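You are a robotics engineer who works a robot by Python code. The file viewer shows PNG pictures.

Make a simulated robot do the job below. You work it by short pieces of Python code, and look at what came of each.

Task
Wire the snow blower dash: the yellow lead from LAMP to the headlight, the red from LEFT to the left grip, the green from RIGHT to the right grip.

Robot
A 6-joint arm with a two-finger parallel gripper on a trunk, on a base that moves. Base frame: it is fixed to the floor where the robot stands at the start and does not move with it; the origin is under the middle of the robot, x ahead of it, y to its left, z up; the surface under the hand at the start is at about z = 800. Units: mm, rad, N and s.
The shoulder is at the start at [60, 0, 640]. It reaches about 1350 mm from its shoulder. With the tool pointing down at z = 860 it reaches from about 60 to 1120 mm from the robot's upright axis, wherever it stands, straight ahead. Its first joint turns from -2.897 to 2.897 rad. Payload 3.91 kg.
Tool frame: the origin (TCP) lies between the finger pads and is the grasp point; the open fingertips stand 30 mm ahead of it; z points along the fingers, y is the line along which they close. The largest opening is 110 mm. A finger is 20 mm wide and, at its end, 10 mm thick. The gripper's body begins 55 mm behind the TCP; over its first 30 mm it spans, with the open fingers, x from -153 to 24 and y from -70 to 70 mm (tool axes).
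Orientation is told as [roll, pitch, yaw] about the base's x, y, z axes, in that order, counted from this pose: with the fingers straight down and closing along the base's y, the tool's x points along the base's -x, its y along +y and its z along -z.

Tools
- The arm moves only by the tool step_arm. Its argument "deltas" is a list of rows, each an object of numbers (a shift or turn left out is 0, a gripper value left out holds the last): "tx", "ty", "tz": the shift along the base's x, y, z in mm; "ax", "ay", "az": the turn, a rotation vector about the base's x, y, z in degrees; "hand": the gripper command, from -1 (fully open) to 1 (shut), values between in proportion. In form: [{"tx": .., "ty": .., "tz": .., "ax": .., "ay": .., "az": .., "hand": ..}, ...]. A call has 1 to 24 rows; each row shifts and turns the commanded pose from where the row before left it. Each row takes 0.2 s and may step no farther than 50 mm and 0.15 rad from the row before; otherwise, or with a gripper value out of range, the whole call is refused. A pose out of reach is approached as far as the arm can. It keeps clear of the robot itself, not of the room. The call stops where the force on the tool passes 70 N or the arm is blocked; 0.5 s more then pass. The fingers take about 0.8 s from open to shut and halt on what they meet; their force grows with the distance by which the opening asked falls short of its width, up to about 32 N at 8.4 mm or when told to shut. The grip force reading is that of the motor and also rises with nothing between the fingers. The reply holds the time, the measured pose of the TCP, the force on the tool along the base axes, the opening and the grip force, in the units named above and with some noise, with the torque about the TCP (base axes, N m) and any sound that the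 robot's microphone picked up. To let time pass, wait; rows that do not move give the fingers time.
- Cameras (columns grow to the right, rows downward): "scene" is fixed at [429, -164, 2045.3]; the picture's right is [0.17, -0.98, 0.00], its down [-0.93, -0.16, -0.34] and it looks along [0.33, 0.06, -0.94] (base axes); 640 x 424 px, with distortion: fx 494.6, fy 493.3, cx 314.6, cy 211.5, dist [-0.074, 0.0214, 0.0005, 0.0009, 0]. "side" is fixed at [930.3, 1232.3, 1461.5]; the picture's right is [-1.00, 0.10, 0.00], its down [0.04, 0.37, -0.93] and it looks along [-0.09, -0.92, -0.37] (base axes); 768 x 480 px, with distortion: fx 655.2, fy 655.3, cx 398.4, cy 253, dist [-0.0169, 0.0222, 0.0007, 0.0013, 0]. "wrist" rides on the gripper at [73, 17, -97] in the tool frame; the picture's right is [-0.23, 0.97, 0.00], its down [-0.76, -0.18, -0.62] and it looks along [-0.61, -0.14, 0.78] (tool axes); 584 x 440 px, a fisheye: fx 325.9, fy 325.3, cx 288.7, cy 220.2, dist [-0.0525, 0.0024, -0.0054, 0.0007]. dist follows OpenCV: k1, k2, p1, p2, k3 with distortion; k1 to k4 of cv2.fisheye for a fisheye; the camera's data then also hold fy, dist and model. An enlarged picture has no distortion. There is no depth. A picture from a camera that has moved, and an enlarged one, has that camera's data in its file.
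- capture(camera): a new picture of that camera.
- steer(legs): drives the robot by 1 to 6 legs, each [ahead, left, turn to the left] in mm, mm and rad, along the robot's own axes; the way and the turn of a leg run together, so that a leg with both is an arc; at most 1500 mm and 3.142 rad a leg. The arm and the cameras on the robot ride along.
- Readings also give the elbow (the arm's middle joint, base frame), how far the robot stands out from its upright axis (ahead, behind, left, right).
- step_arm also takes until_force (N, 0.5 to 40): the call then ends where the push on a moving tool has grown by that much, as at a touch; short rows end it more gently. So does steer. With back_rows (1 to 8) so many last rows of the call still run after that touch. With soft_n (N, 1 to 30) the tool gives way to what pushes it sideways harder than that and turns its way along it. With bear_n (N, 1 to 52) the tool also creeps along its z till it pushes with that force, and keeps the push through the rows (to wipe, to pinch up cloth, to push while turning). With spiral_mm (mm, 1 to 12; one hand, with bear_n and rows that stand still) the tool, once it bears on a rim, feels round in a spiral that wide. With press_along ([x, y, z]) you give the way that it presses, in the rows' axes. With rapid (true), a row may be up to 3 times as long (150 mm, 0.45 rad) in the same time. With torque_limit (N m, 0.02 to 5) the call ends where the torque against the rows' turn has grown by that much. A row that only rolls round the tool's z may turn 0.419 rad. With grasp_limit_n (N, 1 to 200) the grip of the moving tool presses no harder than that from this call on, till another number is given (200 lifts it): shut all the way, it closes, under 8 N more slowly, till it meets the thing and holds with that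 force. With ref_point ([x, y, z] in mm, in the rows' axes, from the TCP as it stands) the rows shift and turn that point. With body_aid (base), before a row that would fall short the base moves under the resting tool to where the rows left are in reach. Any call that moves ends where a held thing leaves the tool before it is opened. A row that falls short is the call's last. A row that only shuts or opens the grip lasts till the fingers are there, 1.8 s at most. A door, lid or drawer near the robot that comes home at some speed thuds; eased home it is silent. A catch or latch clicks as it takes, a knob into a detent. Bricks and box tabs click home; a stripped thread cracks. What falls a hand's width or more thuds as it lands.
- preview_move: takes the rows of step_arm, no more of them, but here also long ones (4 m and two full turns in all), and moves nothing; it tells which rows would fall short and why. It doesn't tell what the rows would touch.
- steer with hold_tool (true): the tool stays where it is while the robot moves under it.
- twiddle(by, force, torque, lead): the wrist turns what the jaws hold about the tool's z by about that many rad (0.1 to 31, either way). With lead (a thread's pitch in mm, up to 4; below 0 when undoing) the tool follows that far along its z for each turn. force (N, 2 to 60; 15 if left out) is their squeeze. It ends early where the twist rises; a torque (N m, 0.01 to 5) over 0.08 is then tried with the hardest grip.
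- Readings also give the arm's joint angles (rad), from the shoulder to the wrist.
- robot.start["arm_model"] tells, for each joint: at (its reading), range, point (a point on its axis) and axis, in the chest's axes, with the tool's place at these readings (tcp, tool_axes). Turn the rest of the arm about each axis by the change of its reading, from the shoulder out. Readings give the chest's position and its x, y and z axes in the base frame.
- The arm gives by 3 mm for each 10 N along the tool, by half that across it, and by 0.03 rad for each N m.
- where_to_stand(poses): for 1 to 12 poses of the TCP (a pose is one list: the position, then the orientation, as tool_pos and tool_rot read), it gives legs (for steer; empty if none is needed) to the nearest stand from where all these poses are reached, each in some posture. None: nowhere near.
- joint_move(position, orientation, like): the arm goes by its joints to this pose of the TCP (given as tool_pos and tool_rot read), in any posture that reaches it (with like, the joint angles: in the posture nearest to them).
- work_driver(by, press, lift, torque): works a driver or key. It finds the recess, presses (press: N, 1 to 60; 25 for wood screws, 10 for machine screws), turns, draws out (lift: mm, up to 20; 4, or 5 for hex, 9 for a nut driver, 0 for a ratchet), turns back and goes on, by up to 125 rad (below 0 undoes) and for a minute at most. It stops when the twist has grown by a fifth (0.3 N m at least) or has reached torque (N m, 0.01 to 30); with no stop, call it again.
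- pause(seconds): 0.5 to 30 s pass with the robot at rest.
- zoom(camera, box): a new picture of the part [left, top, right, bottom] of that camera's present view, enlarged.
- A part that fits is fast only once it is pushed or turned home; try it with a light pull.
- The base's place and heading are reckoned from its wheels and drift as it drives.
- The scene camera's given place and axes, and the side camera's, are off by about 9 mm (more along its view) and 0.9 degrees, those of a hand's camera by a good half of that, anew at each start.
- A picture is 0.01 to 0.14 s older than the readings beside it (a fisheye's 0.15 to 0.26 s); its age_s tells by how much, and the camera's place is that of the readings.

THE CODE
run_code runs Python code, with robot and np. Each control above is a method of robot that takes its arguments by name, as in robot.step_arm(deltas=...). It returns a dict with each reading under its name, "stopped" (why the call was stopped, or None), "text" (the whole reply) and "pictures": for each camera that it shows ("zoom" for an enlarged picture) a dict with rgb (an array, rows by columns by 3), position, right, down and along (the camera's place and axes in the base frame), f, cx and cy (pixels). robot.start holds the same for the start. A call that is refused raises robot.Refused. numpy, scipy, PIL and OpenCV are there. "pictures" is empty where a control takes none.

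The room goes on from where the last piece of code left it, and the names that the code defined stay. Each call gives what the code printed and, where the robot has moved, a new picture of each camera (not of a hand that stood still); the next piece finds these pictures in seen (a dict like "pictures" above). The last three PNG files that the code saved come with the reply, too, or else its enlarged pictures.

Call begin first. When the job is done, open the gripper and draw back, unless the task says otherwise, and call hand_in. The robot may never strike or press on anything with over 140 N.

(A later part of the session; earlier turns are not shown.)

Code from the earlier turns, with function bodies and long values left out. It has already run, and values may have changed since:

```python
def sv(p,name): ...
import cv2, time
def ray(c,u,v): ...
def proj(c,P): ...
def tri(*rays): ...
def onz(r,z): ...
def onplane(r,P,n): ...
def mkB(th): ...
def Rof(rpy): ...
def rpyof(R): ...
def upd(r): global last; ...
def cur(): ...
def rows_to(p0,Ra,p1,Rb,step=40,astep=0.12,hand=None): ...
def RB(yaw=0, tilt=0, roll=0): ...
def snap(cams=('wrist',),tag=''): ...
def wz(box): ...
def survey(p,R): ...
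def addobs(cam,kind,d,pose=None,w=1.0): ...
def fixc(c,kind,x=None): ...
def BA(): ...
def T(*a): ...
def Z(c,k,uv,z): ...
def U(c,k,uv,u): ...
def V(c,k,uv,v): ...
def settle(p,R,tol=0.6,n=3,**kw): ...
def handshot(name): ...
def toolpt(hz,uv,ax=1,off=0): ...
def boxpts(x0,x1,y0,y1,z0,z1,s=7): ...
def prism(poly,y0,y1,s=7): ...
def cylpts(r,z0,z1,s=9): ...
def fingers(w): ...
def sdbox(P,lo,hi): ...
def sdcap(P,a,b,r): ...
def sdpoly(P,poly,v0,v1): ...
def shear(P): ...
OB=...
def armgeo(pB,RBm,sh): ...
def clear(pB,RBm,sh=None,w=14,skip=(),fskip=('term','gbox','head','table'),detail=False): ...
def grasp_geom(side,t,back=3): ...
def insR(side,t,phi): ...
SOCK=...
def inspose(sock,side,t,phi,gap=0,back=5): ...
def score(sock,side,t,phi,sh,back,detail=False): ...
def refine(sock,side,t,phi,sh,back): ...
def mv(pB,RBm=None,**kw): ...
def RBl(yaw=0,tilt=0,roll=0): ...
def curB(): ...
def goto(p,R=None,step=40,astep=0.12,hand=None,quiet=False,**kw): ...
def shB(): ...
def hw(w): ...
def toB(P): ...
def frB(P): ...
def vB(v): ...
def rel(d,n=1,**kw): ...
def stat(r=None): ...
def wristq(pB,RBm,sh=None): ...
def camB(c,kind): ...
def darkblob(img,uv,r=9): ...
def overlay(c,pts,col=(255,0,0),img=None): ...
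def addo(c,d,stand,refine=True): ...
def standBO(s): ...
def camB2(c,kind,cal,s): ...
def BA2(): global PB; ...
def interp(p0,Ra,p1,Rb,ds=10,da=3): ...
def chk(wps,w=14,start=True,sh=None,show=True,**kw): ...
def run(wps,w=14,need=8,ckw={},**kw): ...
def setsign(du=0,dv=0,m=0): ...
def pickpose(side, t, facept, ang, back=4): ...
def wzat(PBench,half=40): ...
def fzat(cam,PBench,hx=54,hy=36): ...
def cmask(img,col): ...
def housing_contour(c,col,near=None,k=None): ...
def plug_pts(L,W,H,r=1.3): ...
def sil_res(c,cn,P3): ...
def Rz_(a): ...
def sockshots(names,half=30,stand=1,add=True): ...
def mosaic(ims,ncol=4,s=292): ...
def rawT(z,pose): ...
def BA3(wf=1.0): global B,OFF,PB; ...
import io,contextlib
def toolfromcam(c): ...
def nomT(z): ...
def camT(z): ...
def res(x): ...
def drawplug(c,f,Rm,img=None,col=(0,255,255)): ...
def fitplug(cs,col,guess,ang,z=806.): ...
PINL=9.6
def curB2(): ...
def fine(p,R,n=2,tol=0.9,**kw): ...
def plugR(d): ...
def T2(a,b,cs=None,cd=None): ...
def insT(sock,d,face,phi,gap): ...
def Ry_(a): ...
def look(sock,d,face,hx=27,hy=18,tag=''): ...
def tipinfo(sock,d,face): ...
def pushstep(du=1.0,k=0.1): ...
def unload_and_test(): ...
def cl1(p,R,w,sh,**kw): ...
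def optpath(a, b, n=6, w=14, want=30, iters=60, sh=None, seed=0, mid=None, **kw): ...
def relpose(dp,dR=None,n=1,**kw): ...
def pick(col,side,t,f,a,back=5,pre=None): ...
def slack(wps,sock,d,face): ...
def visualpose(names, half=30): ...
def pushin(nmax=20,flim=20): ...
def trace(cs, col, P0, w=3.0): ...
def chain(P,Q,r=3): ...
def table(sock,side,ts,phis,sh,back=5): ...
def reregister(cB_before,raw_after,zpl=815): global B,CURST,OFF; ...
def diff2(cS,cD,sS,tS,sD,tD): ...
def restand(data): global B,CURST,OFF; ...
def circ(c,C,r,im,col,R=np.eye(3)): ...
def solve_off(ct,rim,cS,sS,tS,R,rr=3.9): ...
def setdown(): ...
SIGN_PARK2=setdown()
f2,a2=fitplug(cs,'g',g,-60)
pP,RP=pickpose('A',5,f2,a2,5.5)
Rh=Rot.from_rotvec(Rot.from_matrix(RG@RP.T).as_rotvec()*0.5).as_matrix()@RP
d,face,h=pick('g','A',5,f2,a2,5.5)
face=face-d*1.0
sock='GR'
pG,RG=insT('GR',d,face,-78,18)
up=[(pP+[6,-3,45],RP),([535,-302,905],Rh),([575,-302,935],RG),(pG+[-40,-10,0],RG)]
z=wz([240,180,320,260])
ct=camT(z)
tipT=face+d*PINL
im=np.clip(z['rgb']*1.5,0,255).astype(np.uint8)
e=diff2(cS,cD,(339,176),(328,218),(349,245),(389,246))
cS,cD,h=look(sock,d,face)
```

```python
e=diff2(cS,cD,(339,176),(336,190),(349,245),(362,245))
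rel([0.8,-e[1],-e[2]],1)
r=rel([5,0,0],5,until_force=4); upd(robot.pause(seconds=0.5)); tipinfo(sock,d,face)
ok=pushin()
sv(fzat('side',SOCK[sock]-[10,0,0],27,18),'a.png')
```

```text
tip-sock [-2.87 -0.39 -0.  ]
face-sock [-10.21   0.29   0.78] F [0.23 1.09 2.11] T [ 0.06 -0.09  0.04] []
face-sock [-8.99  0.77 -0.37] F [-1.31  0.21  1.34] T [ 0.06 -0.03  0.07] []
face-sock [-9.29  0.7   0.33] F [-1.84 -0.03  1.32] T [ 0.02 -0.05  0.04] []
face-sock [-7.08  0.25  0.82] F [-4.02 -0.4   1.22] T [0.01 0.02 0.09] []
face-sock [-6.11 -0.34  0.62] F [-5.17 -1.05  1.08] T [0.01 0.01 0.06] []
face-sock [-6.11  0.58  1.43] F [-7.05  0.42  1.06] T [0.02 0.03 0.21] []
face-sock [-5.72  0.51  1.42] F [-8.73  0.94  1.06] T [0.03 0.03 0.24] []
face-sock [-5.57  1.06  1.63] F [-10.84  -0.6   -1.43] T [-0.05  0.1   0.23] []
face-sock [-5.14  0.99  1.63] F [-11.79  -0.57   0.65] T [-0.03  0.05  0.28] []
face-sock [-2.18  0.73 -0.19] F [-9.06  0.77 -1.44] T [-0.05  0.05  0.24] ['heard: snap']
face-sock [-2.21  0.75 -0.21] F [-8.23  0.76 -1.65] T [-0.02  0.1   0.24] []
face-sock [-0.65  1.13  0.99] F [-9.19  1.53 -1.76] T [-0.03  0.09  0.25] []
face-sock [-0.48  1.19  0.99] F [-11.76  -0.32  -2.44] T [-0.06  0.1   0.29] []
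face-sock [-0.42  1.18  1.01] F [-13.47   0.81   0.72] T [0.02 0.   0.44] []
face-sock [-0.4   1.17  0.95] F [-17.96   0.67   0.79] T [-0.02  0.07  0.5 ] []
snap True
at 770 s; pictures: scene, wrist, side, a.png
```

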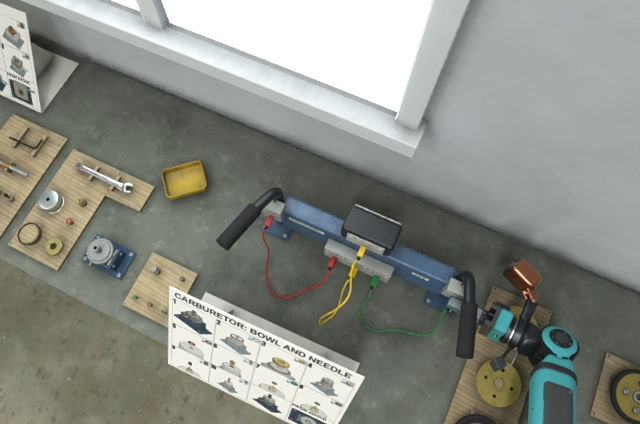

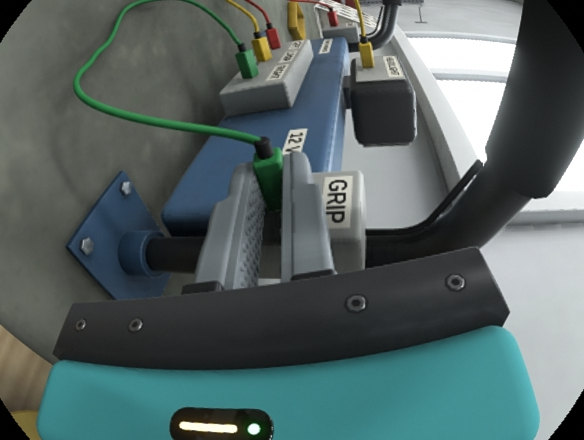

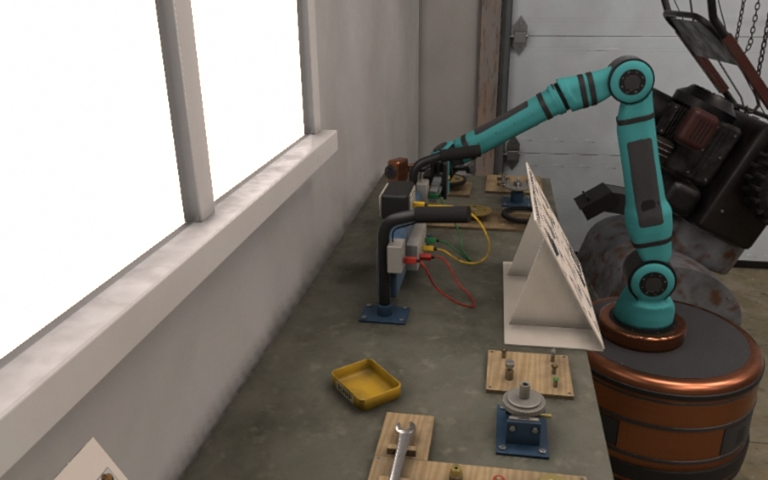

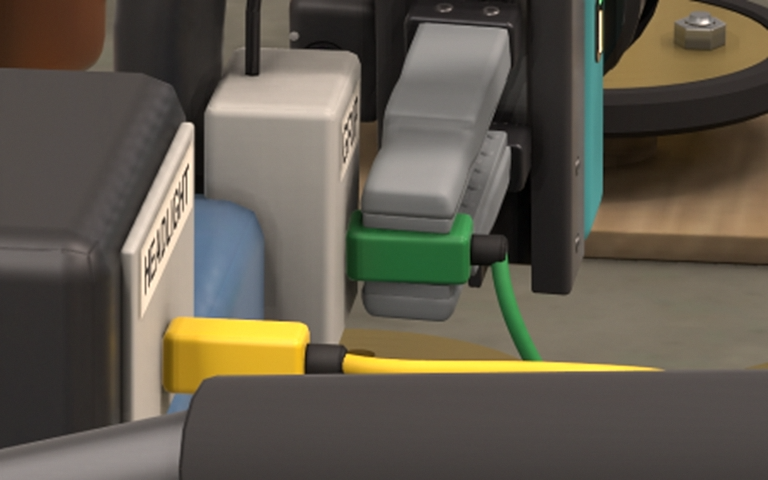

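```python
with contextlib.redirect_stdout(io.StringIO()) as fo: unload_and_test()
print('\n'.join(fo.getvalue().split('\n')[-7:]))
upd(robot.step_arm(deltas=[dict(hand=hw(16)),dict(hand=hw(22)),dict(hand=hw(28))])); upd(robot.pause(seconds=0.6)); stat()
p,R=curB()
run([(p-R[:,2]*45,R)],w=28,need=12,step=10,until_force=5)
run([([740,-402,970],R),([720,-440,1120],RBl(0,5,30)),([600,-450,1230],RBl(0,5))],w=28,need=20,step=25)
upd(robot.pause(seconds=1))
csn=camB(robot.zoom(camera='scene',box=[240,190,480,370])['pictures']['zoom'],'s'); cd=camB(robot.zoom(camera='side',box=[370,170,560,330])['pictures']['zoom'],'d')
out=np.array([(650,91,803),(657,-328,803),(465,-328,803),(458,91,803),(650,91,803)],float)
for c,n in((csn,'a'),(cd,'b')):
    im=c['rgb'].copy(); cv2.polylines(im,[proj(c,out).round().astype(np.int32)],False,(0,255,255),1)
    for v in(5.5,-247): cv2.polylines(im,[proj(c,[(641,v,803),(585,v,1000)]).round().astype(np.int32)],False,(255,0,255),1)
    sv(im,n+'.png')
```

```text
face-sock [-0.39  1.16  0.91] F [-7.46 -0.9   1.34] T [0.06 0.01 0.25] []
face-sock [-0.44  1.18  0.93] F [-0.75 -0.59  1.85] T [ 0.05 -0.03  0.03] []
face-sock [-0.54  1.14  0.88] F [ 1.58 -1.31  1.18] T [ 0.02 -0.07 -0.02] []
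face-sock [-0.46  1.16  0.94] F [ 4.85 -0.42 -1.31] T [-0.04  0.03 -0.09] []
face-sock [-0.49  1.19  0.88] F [ 2.42 -1.52  0.84] T [-0.04 -0.03 -0.06] []
face-sock [-0.59  1.16  0.88] F [ 0.01 -0.14 -2.03] T [-0.05  0.02  0.02] []

t 780.0 B [ 757.67 -282.95  938.9 ] rot [ 78.09  -0.8  -18.62] F(B) [ 0.08 -0.44 -0.04] w 27.7 g 0.0 q [ 0.01  0.13  1.97  1.44  1.39 -0.53] stop None
seg 0 min (16.9, 'dash', 'fing') at 0.00 q4 [1.44 1.4 ] q5 1.38 1.45 q6 [-0.53 -0.52] 
t 782.3 B [ 754.18 -326.83  948.4 ] rot [ 78.09  -0.8  -18.62] F(B) [ 0.46 -0.2  -0.1 ] w 27.7 g 0.1 q [ 0.07  0.12  1.97  1.4   1.45 -0.52] stop None
seg 0 min (46.2, 'handleR', 'fing') at 0.00 q4 [1.4  1.34] q5 1.45 1.56 q6 [-0.52 -0.51] 
seg 1 min (77.6, 'handleR', 'fing') at 0.29 q4 [1.34 0.53] q5 1.5 1.56 q6 [-0.51 -0.07] 
seg 2 min (114.9, 'handleR', 'fing') at 0.00 q4 [ 0.53 -0.01] q5 1.56 1.78 q6 [-0.07  0.08] 
t 787.3 B [ 599.43 -449.33 1231.5 ] rot [  0.4   -5.1  -13.64] F(B) [ 0.07  0.12 -0.5 ] w 27.7 g 0.0 q [-0.07 -0.16  1.43  0.    1.78  0.07] stop None
at 788 s; pictures: scene, wrist, side, a.png, b.png
```

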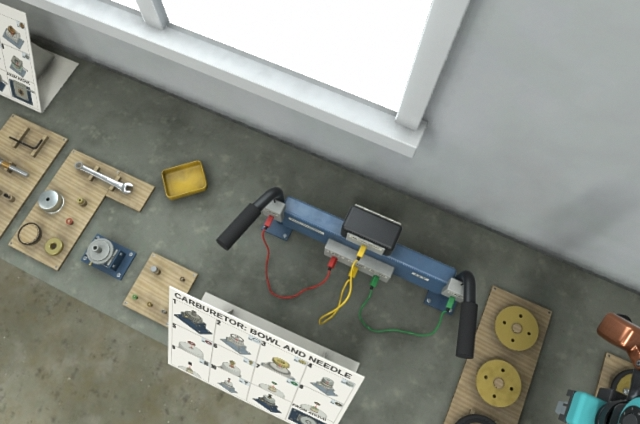

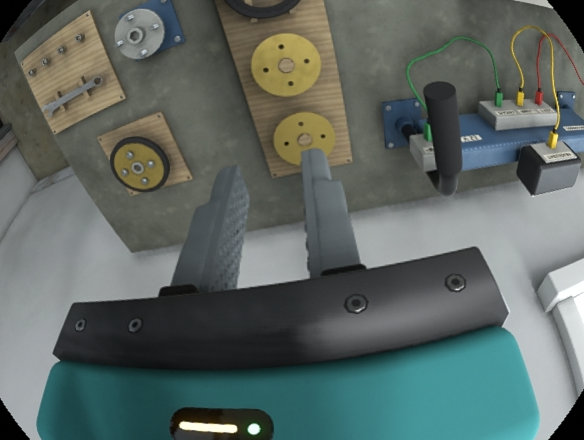

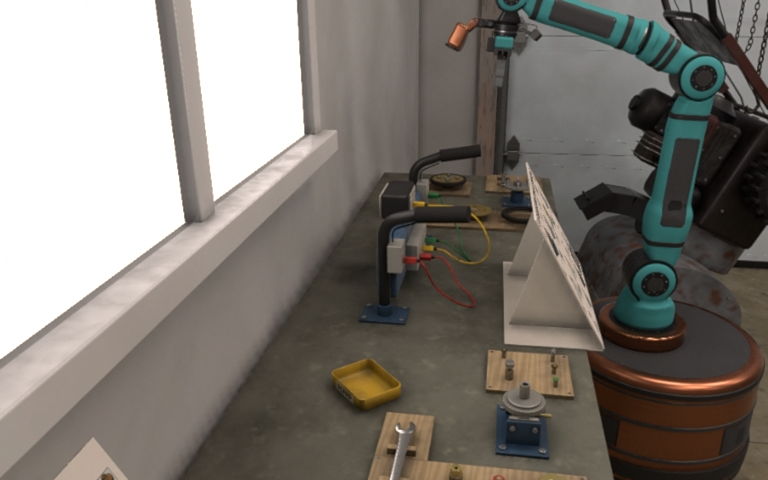

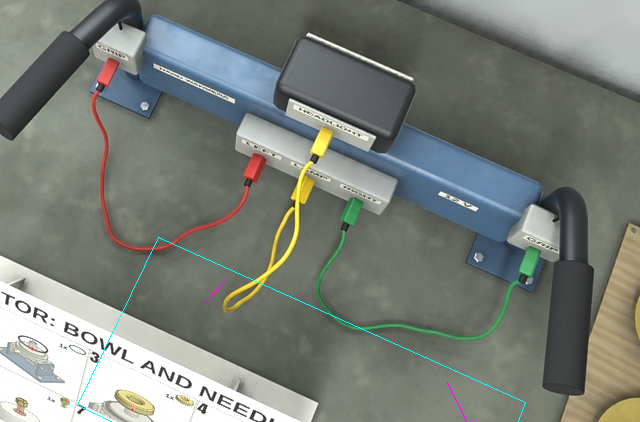

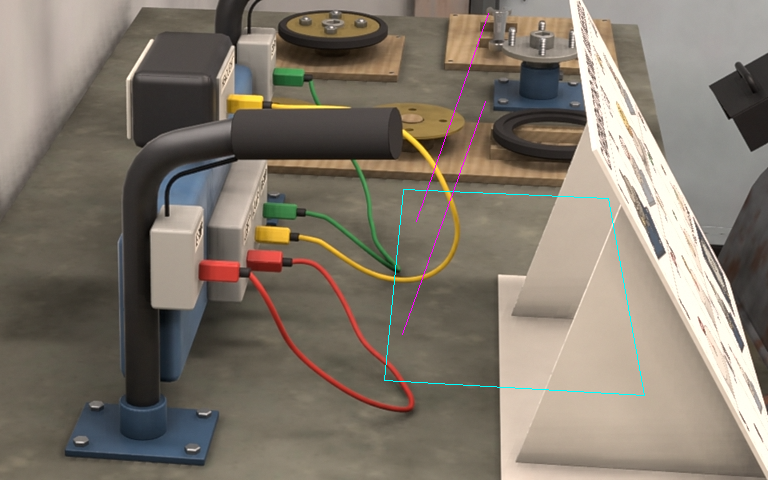

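```python
OB['glead']=lambda P: chain(P,np.array([(728,-86,869),(690,-85,845),(652,-115,805),(680,-200,830),(725,-255,900),(742,-259,932.)]))
Rg2=RBl(-89.2,-15,-30); print(Rg2[:,2],Rg2[:,1],SIGN_PARK2[1][:,1])
pg2=np.array([522.0,70.5,1067.6]); pend=np.array([596.5,-126.5,1067.6])
chk([(pg2+[0,0,7],Rg2),([522,-126.5,1074.6],Rg2),(pend+[0,0,7],Rg2),(pend-Rg2[:,2]*50,Rg2)],start=False,w=30,skip=('sign',))
run([([600,-100,1190],RBl(-45,0,0)),(pg2-Rg2[:,2]*90,RBl(-85,-15,-20)),(pg2-Rg2[:,2]*40,Rg2)],w=44,hand=hw(44),need=12,step=25)
upd(robot.pause(seconds=0.5))
c=camB(robot.capture(camera='wrist')['pictures']['wrist'],'w'); im=c['rgb'].copy()
for v in range(-330,91,15):
    uv=proj(c,[519+(90-v)*0.012,v+196,1061]); cv2.circle(im,tuple(int(round(x)) for x in uv),1,(255,0,0),-1)
sv(im,'a.png')
```

```text
[-0.49  0.25 -0.84] [ 0.87  0.01 -0.5 ] [-0.86 -0.01  0.5 ]
seg 0 min (69.8, 'handleR', 'copper') at 1.00 q4 [0.56 0.5 ] q5 1.72 1.8 q6 [2.45 2.22] 
seg 1 min (13.3, 'handleR', 'copper') at 1.00 q4 [0.5  0.49] q5 1.8 1.85 q6 [2.22 2.17] 
seg 2 min (13.3, 'handleR', 'copper') at 0.00 q4 [0.49 0.49] q5 1.85 1.92 q6 [2.17 2.18] 
seg 0 min (106.4, 'sign', 'fing') at 1.00 q4 [0. 0.] q5 1.78 1.8 q6 [0.07 1.46] 
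seg 1 min (58.7, 'sign', 'fing') at 1.00 q4 [0.   0.43] q5 1.8 1.86 q6 [1.46 2.36] 
seg 2 min (16.2, 'sign', 'fing') at 1.00 q4 [0.43 0.56] q5 1.78 1.8 q6 [2.36 2.45] 
t 795.3 B [ 539.43   60.69 1101.5 ] rot [ -30.54   12.95 -110.29] F(B) [-0.46  0.61 -0.1 ] w 43.8 g 0.0 q [-0.75  0.21  1.32  0.55  1.77  2.45] stop None
at 796 s; pictures: scene, wrist, side, a.png
```

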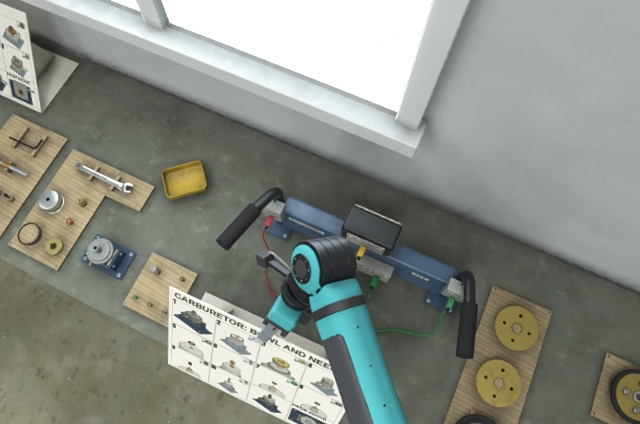

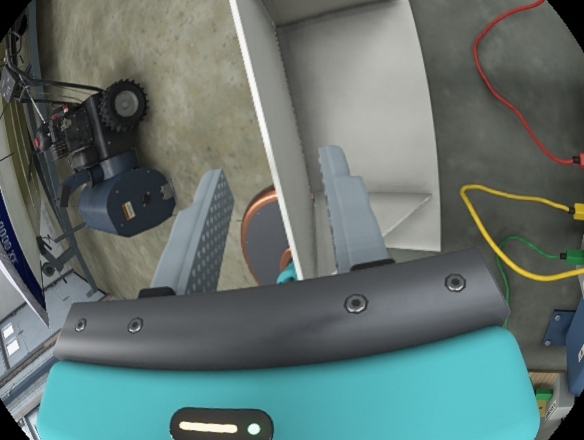

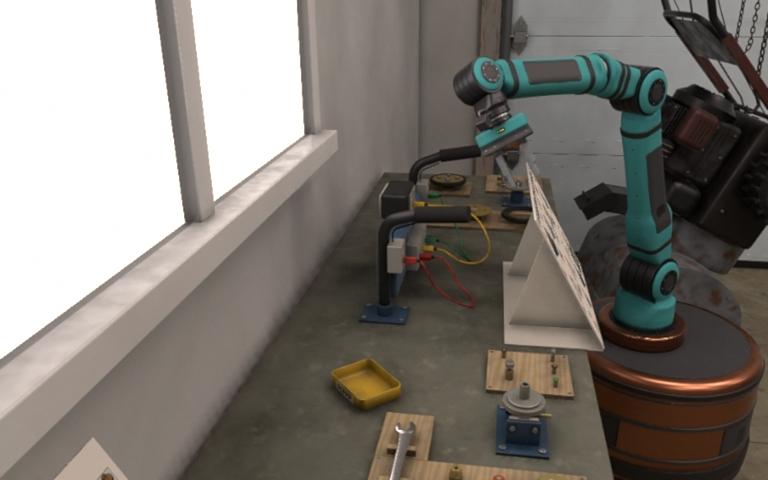

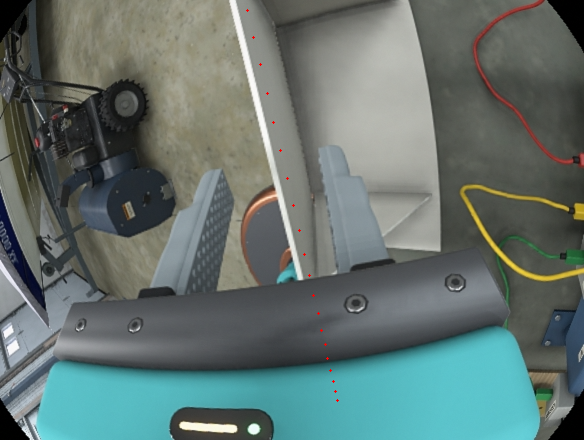

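```python
E=np.array([onz(ray(c,*uv),1061) for uv in [(237,20),(252,92),(268,150),(283,215),(297,270)]]); print(E)
k=np.polyfit(E[:,1],E[:,0],1); print('yaw of edge',np.degrees(np.arctan(-k[0])))
Rg2=RBl(-90+np.degrees(np.arctan(-k[0]))*0.5+0.4,-11,-30)
edge=np.array([np.polyval(k,74),74,1061.]); pg2=edge-Rg2[:,2]*7; print(pg2)
run([(pg2-Rg2[:,2]*35,Rg2)],w=44,step=10,need=10)
run([(pg2,Rg2)],w=44,step=10,until_force=3,need=10); fine(pg2,Rg2)
upd(robot.step_arm(deltas=[dict(hand=hw(16))])); stat(); sv(wz([190,90,400,300]),'a.png')
```

```text
[[ 513.46  148.01 1061.  ]
 [ 512.49  108.1  1061.  ]
 [ 514.06   76.8  1061.  ]
 [ 513.9    39.81 1061.  ]
 [ 514.62    3.55 1061.  ]]
yaw of edge 0.5797006855304608
[ 517.17   72.71 1066.95]
seg 0 min (9.3, 'sign', 'fing') at 1.00 q4 [0.55 0.52] q5 1.77 1.82 q6 [2.45 2.47] 
Traceback (most recent call last):
  File "code109", line 6, in <module>
    run([(pg2-Rg2[:,2]*35,Rg2)],w=44,step=10,need=10)
    ~~~^^^^^^^^^^^^^^^^^^^^^^^^^^^^^^^^^^^^^^^^^^^^^^
  File "code25", line 19, in run
    if c<need: raise RuntimeError('path check failed %s'%c)
               ^^^^^^^^^^^^^^^^^^^^^^^^^^^^^^^^^^^^^^^^^^^^
RuntimeError: path check failed 9.3
at 796 s; pictures: none, as the robot has not moved
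```

```python
setsign(-91,196)
print(curB())
print(pg2, Rg2)
r=run([(pg2-Rg2[:,2]*35,Rg2)],w=44,step=10,need=8)
stat()
```

```text
(array([ 539.65,   60.64, 1101.3 ]), array([[ 0.11,  0.87, -0.48],
       [ 0.97,  0.02,  0.25],
       [ 0.23, -0.49, -0.84]]))
[ 517.17   72.71 1066.95] [[ 0.08  0.87 -0.49]
 [ 0.98  0.01  0.18]
 [ 0.17 -0.5  -0.85]]
seg 0 min (14.2, 'sign', 'fing') at 1.00 q4 [0.55 0.52] q5 1.77 1.82 q6 [2.45 2.47] 
t 796.5 B [ 535.73   66.99 1096.7 ] rot [ -30.6     9.68 -108.69] F(B) [0.18 0.97 0.7 ] w 43.8 g 0.2 q [-0.77  0.23  1.3   0.52  1.82  2.47] stop None
t 796.5 B [ 535.73   66.99 1096.7 ] rot [ -30.6     9.68 -108.69] F(B) [0.18 0.97 0.7 ] w 43.8 g 0.2 q [-0.77  0.23  1.3   0.52  1.82  2.47] stop None
at 796 s; pictures: scene, wrist, side
```

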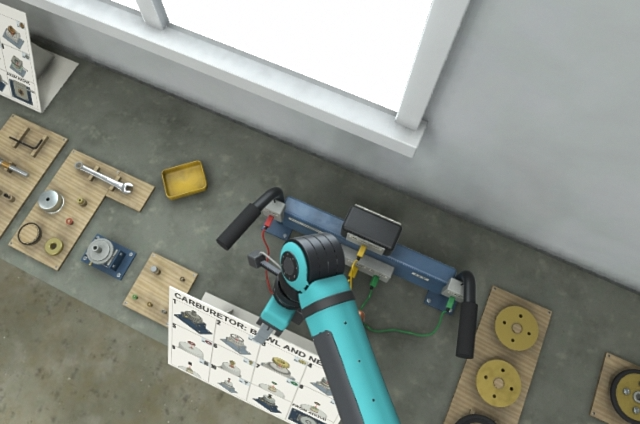

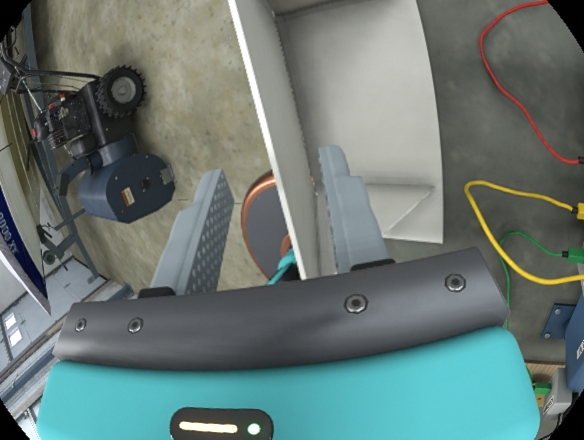

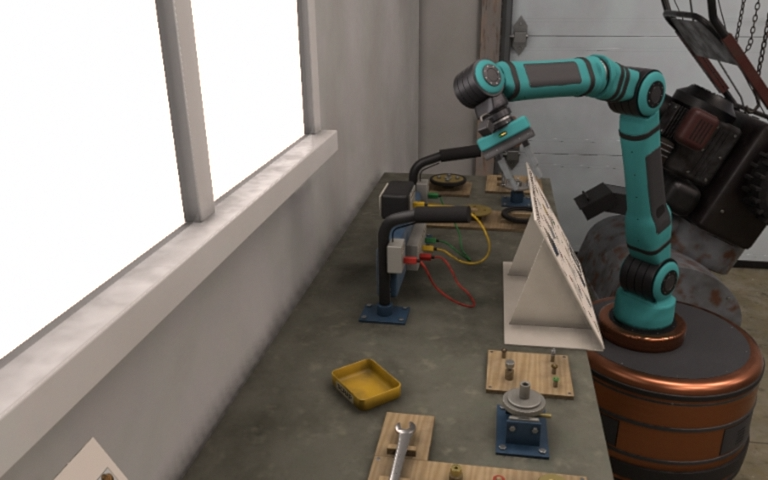

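```python
r=run([(pg2,Rg2)],w=44,step=10,until_force=3,need=8)
fine(pg2,Rg2)
stat()
wz([190,90,400,300])
```

```text
seg 0 min (13.0, 'sign', 'fing') at 1.00 q4 [0.52 0.52] q5 1.76 1.82 q6 [2.47 2.46] 
t 798.3 B [ 517.74   73.62 1066.  ] rot [ -30.6     9.68 -108.69] F(B) [ 0.29 -0.34  0.2 ] w 43.8 g 0.0 q [-0.8   0.21  1.38  0.52  1.76  2.46] stop None
fine err [-0.4   0.62 -0.89] [ 0.06  0.21 -0.13]
t 801.2 B [ 516.44   74.33 1065.9 ] rot [ -30.6     9.57 -108.75] F(B) [-0.05  0.04 -0.11] w 43.8 g 0.0 q [-0.8   0.21  1.38  0.52  1.76  2.46] stop None
at 801 s; pictures: scene, wrist, side, 995_zoom.png
```

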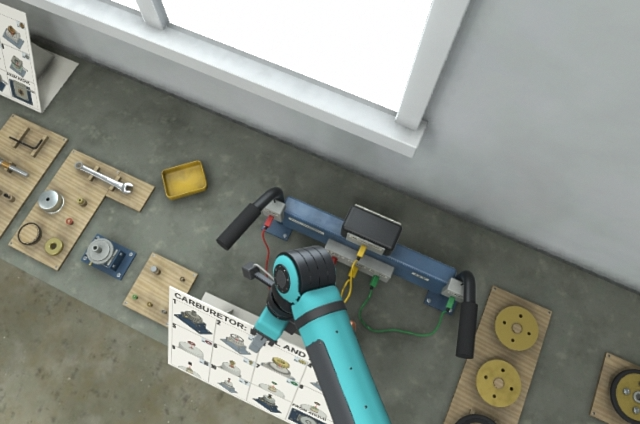

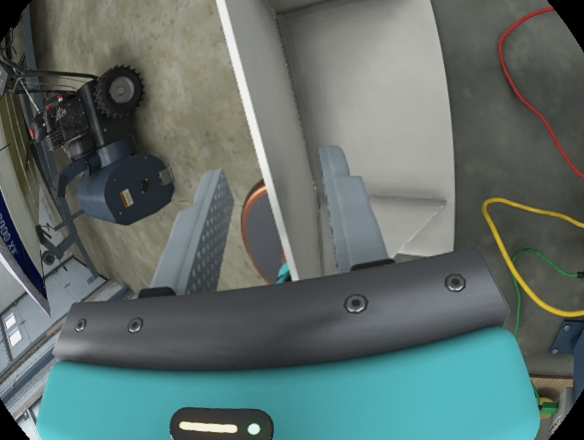

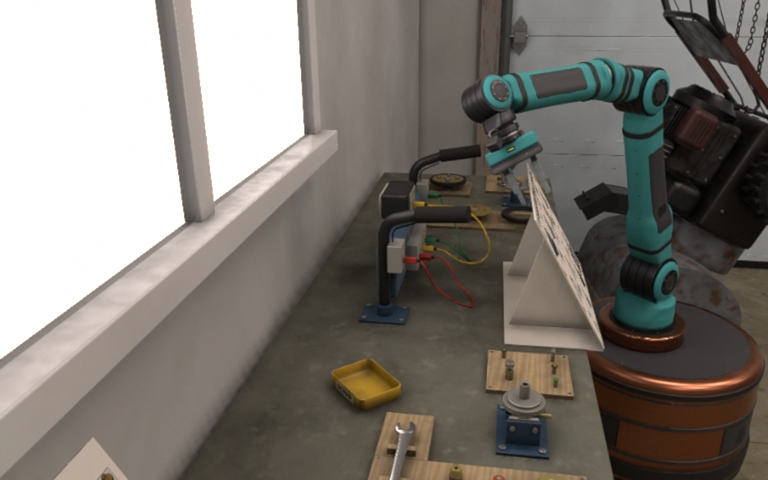

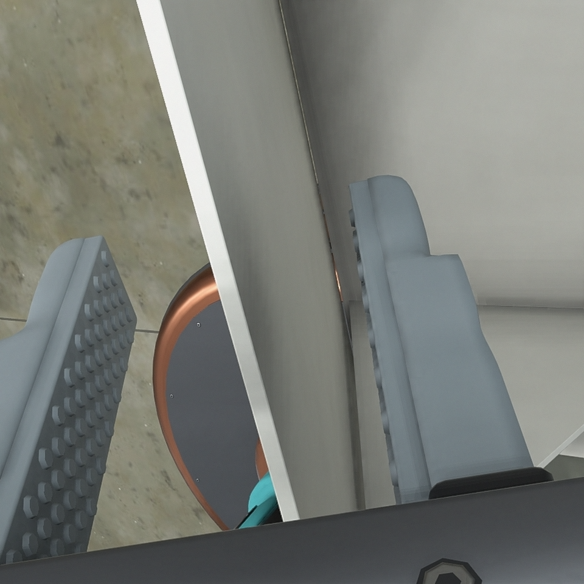

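```python
r=robot.step_arm(deltas=[dict(hand=hw(16))]); upd(r); stat()
wz([190,90,400,300])
```

```text
t 801.7 B [ 516.62   72.31 1066.3 ] rot [ -30.19    9.74 -108.75] F(B) [ 0.08  0.02 -0.28] w 15.8 g 0.1 q [-0.8   0.21  1.38  0.52  1.75  2.46] stop None
at 802 s; pictures: scene, wrist, side, 998_zoom.png
```

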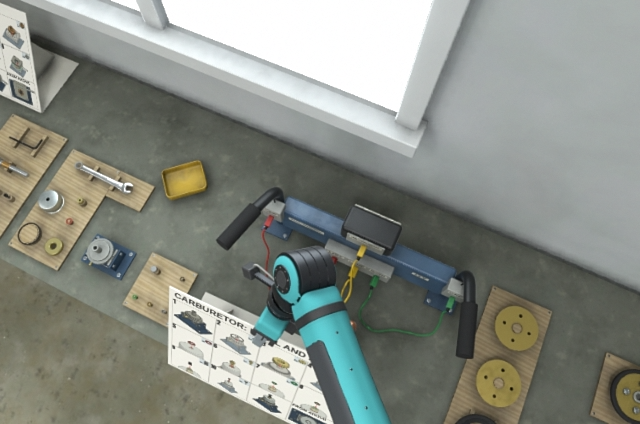

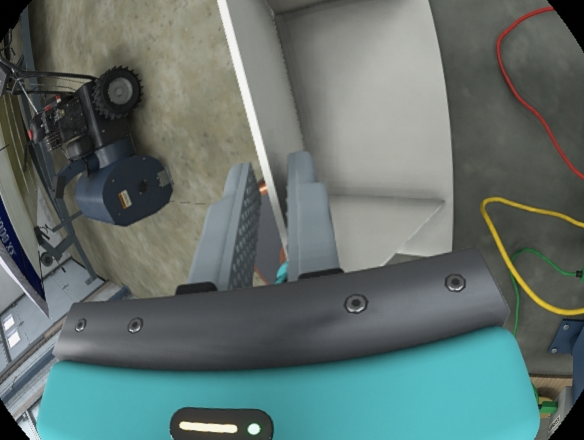

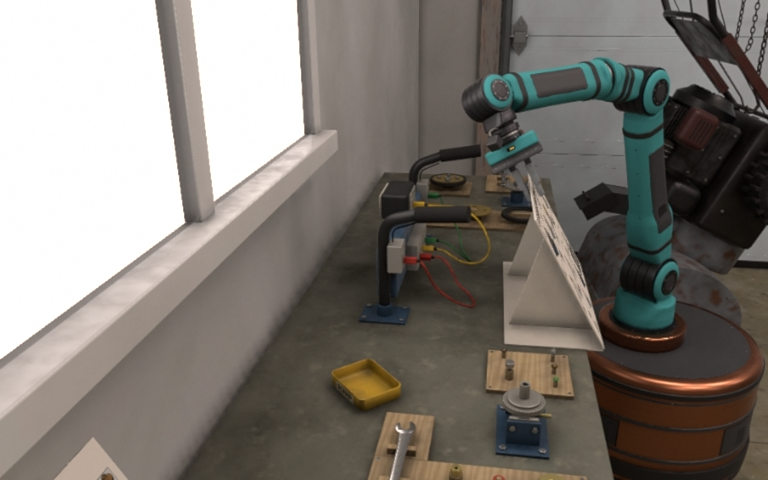

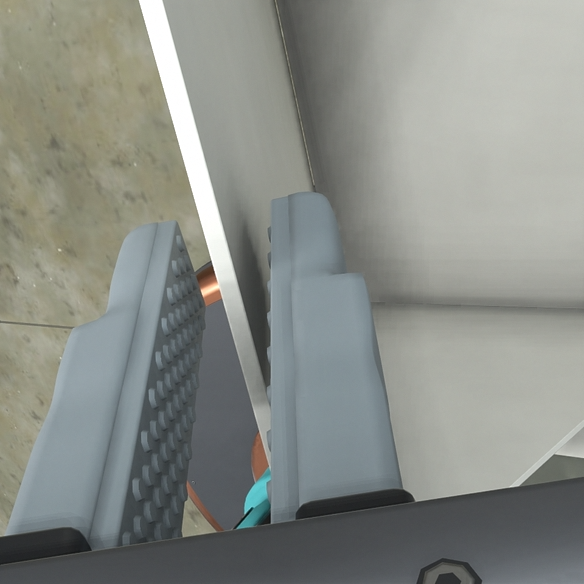

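```python
r=robot.step_arm(deltas=[dict(hand=1.0)],grasp_limit_n=25); upd(r); stat()
r=robot.pause(seconds=0.6); upd(r); stat()
r=rel([0,0,7],4); 
r=robot.pause(seconds=0.8); upd(r); stat()
print(r['text'])
p,R=curB()
print(p)
chk([(p+np.array([3,-196,0]),R),(p+np.array([78,-196,0]),R)],w=3,skip=('sign',))
```

```text
t 803.4 B [ 516.26   72.94 1067.4 ] rot [ -30.02    9.85 -108.69] F(B) [-0.07  0.03 -0.16] w 2.7 g 32.4 q [-0.8   0.21  1.38  0.51  1.75  2.46] stop None
t 804.0 B [ 516.79   72.87 1067.7 ] rot [ -30.02    9.85 -108.69] F(B) [ 0.    0.02 -0.27] w 2.7 g 32.1 q [-0.8   0.21  1.38  0.51  1.75  2.46] stop None
t 806.4 B [ 518.34   72.42 1076.5 ] rot [ -30.48    9.8  -108.75] F(B) [ 0.16  0.33 -2.53] w 2.7 g 32.2 q [-0.79  0.21  1.36  0.52  1.77  2.47] stop None
time_s: 806.4
tool_pos: [524.8, -56.1, 1076.5]
tool_rot: [-0.532, 0.171, -1.898]
contact_force: [0.7, 0.7, -3.0]
mean force: [0.23, 0.28, -2.53]
wrist_torque: [-0.03, -0.18, 0.02]
gripper_width: 2.7
grip_force: 32.2
joint angles: [-0.794, 0.211, 0.0, 1.365, 0.52, 1.77, 2.466]
elbow: [146.0, -414.2, 1211.6]
robot x, y, heading: [-56.1, -492.6, -0.229]
stands out: [637.0, 305.0, 631.0, 305.0]
chest position: [5.9, -504.0, 638.3]
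chest axes: [[0.974, -0.2266, -0.0032], [0.2266, 0.974, -0.0024], [0.0036, 0.0016, 1.0]]
[ 518.34   72.42 1076.5 ]
seg 0 min (71.6, 'handleR', 'copper') at 1.00 q4 [0.52 0.46] q5 1.77 1.84 q6 [2.47 2.24] 
seg 1 min (23.6, 'handleR', 'copper') at 1.00 q4 [0.46 0.44] q5 1.84 1.88 q6 [2.24 2.19]
at 806 s; pictures: scene, wrist, side
```

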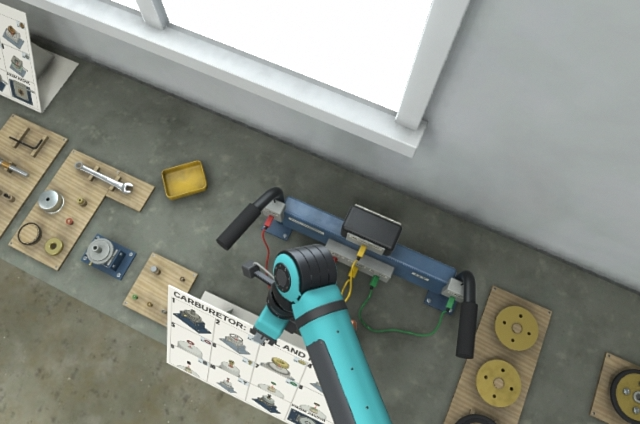

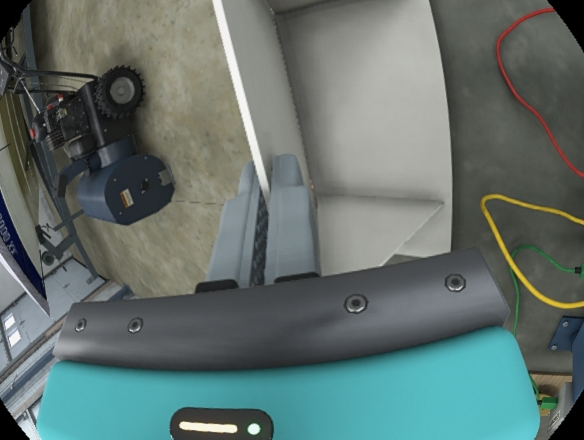

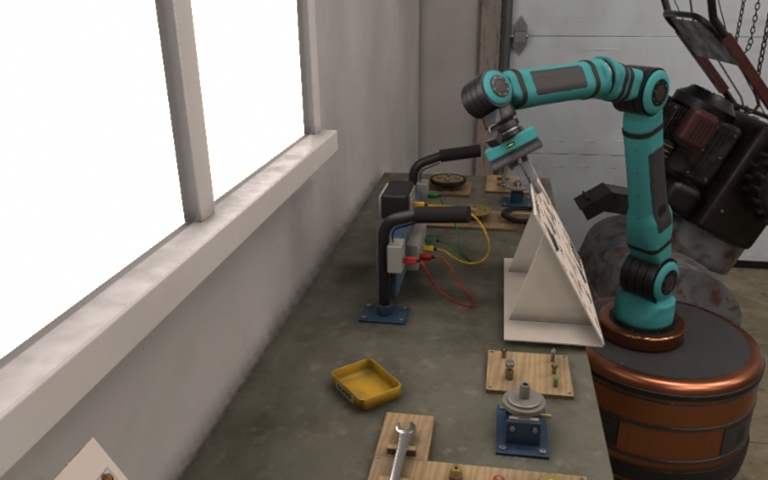

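```python
r=rel([2,-98,0],12,until_force=4)
if r['stopped'] is None:
    r=rel([2,-97,0],12,until_force=4)
r=robot.pause(seconds=0.8); upd(r); stat()
```

```text
t 815.9 B [ 521.05 -123.32 1075.6 ] rot [ -30.42    9.8  -108.75] F(B) [ 0.02 -0.15 -2.72] w 2.7 g 32.1 q [-0.56  0.    1.62  0.46  1.84  2.23] stop None
at 816 s; pictures: scene, wrist, side
```

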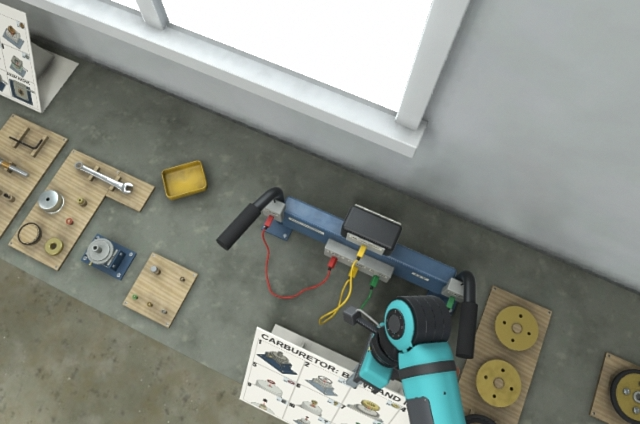

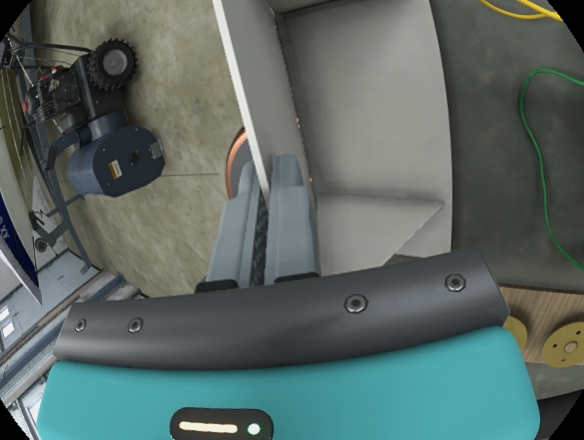

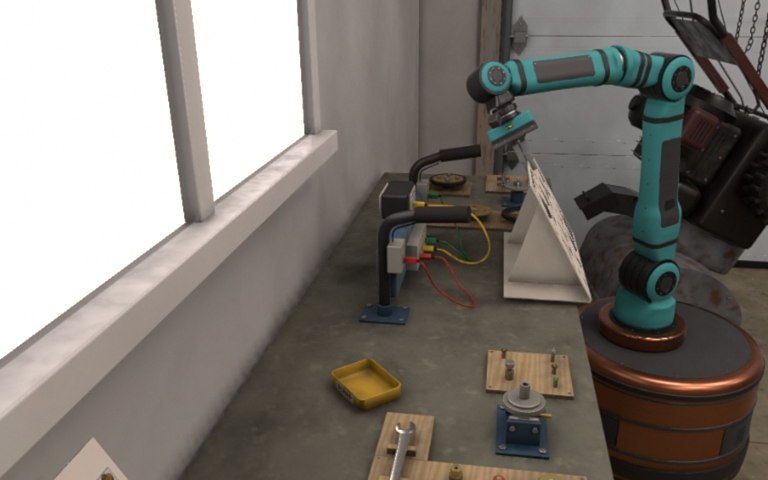

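```python
r=rel([50,0,0],8,until_force=3)
r=robot.pause(seconds=0.6); upd(r); stat()
z=robot.zoom(camera='side',box=[380,130,620,330]); 
sv(z['pictures']['zoom'],'a1.png')
z=robot.zoom(camera='scene',box=[230,230,480,400]); 
sv(z['pictures']['zoom'],'a2.png')
```

```text
t 818.9 B [ 570.12 -123.59 1075.2 ] rot [ -30.54    9.85 -108.75] F(B) [ 0.44 -0.28 -2.72] w 2.7 g 32.2 q [-0.52  0.07  1.54  0.45  1.87  2.2 ] stop None
at 819 s; pictures: scene, wrist, side, a1.png, a2.png
```

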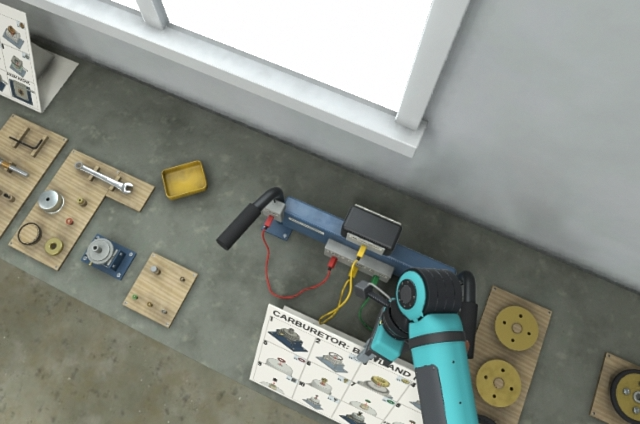

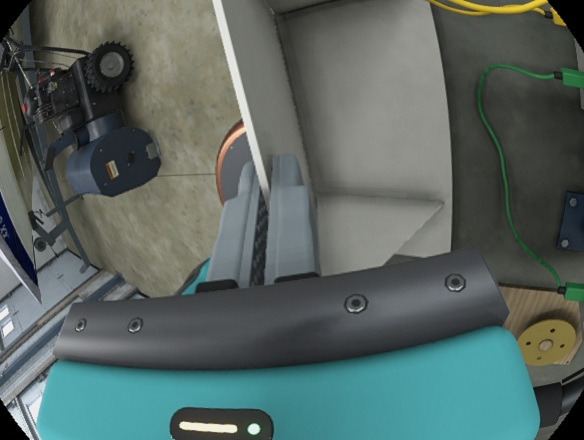

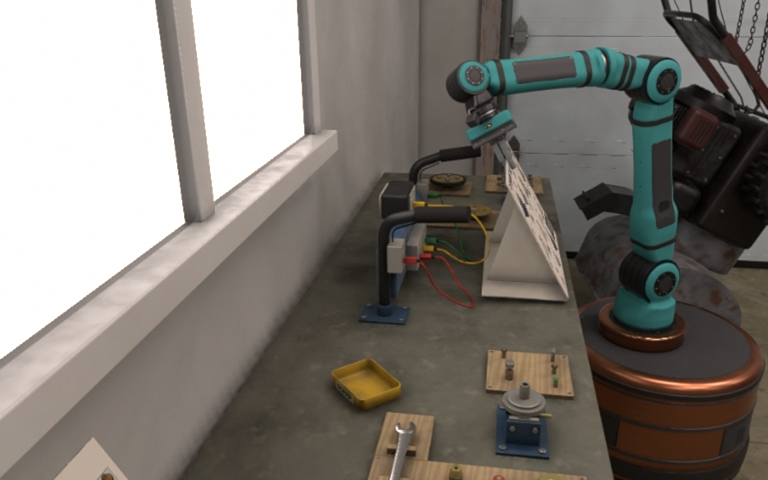

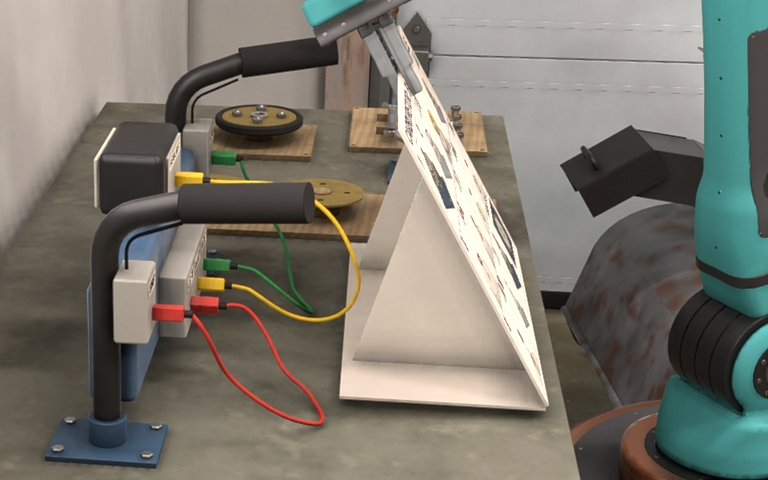

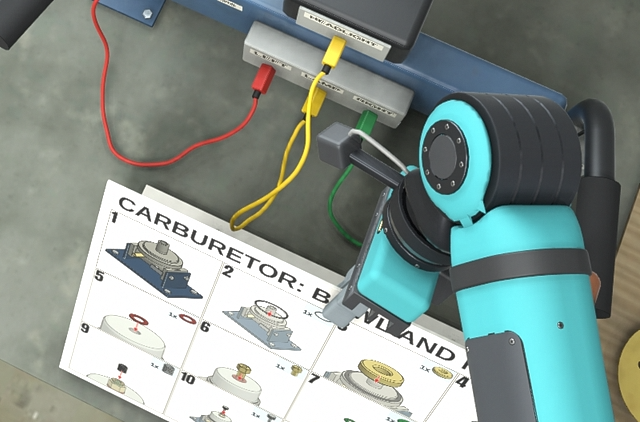

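```python
r=rel([24,1,0],6,until_force=2.5)
r=robot.pause(seconds=0.6); upd(r); stat()
z=robot.zoom(camera='side',box=[380,130,620,330]); 
sv(z['pictures']['zoom'],'a1.png')
z=robot.zoom(camera='scene',box=[230,230,480,400]); 
sv(z['pictures']['zoom'],'a2.png')
```

```text
t 821.9 B [ 595.08 -122.54 1074.7 ] rot [ -30.54    9.85 -108.75] F(B) [-0.09 -0.03 -2.61] w 2.7 g 32.0 q [-0.5   0.11  1.5   0.44  1.88  2.19] stop None
at 822 s; pictures: scene, wrist, side, a1.png, a2.png
```

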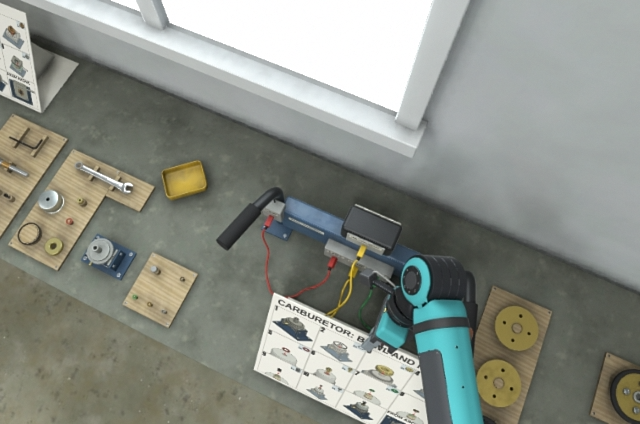

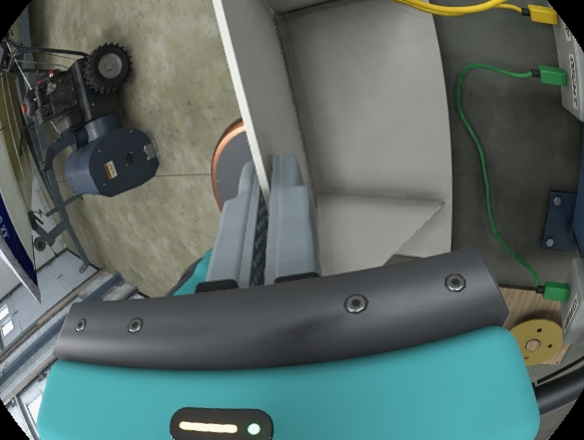

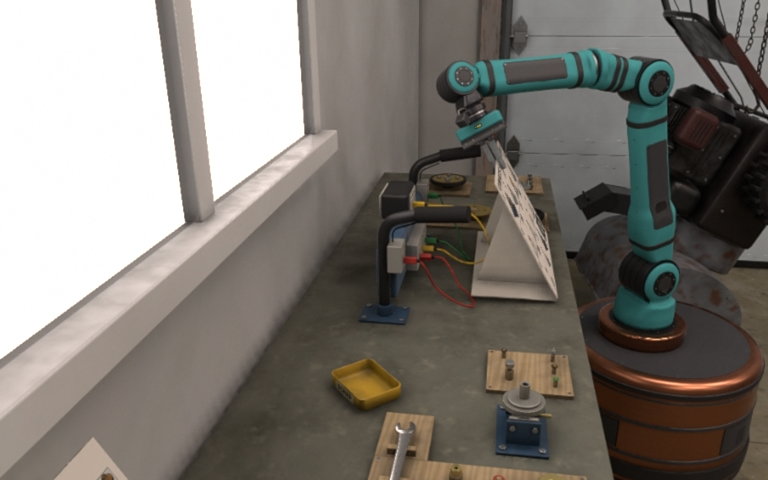

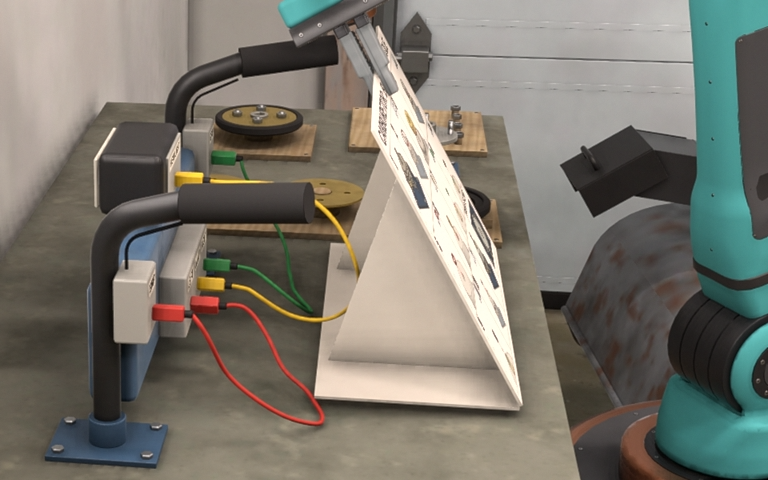

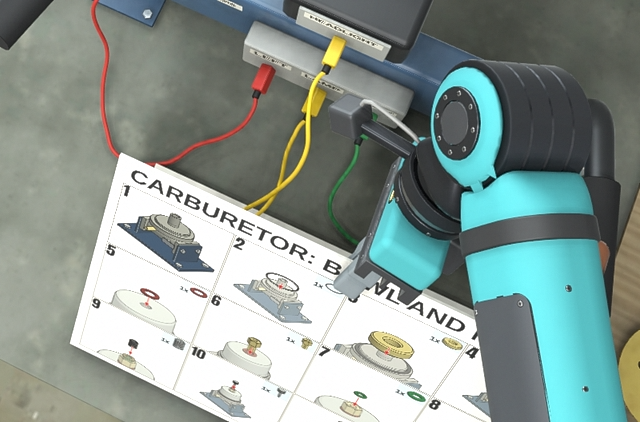

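```python
z=robot.zoom(camera='side',box=[420,245,540,325]); 
sv(z['pictures']['zoom'],'a1.png')
z=robot.zoom(camera='scene',box=[250,265,350,331]); 
sv(z['pictures']['zoom'],'a2.png')
z=robot.zoom(camera='wrist',box=[380,0,584,260]); 
sv(z['pictures']['zoom'],'a3.png')
```

```text
at 822 s; pictures: a1.png, a2.png, a3.png
```

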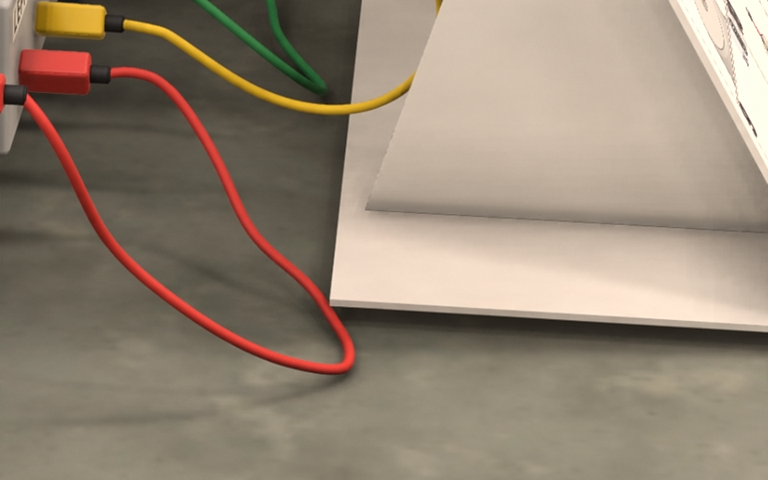

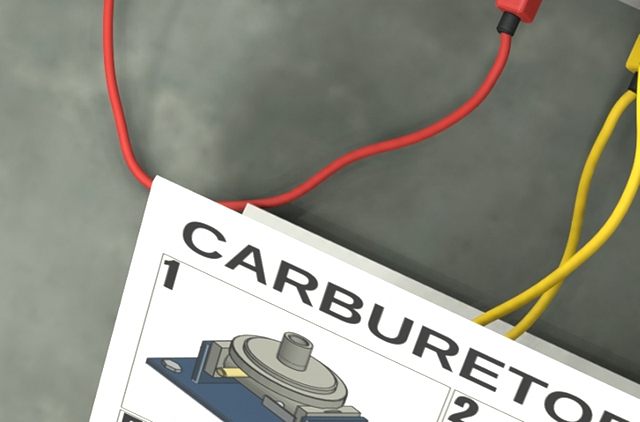

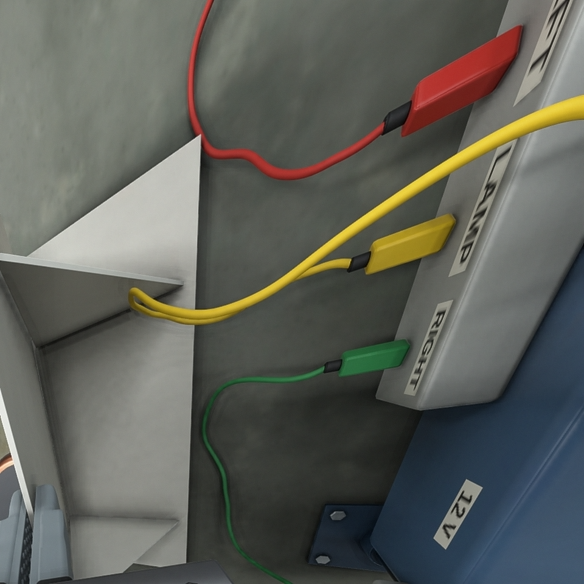

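```python
r=rel([-8,-3,0],3)
r=robot.pause(seconds=0.6); upd(r); stat()
z=robot.zoom(camera='side',box=[420,245,540,325]); 
sv(z['pictures']['zoom'],'a1.png')
z=robot.zoom(camera='scene',box=[250,265,350,331]); 
sv(z['pictures']['zoom'],'a2.png')
z=robot.zoom(camera='wrist',box=[380,0,584,260]); 
sv(z['pictures']['zoom'],'a3.png')
```

```text
t 823.4 B [ 586.75 -125.5  1072.7 ] rot [ -30.54    9.85 -108.75] F(B) [-0.01  0.12 -2.5 ] w 2.7 g 32.4 q [-0.5   0.09  1.51  0.44  1.88  2.19] stop None
at 823 s; pictures: scene, wrist, side, a1.png, a2.png, a3.png
```

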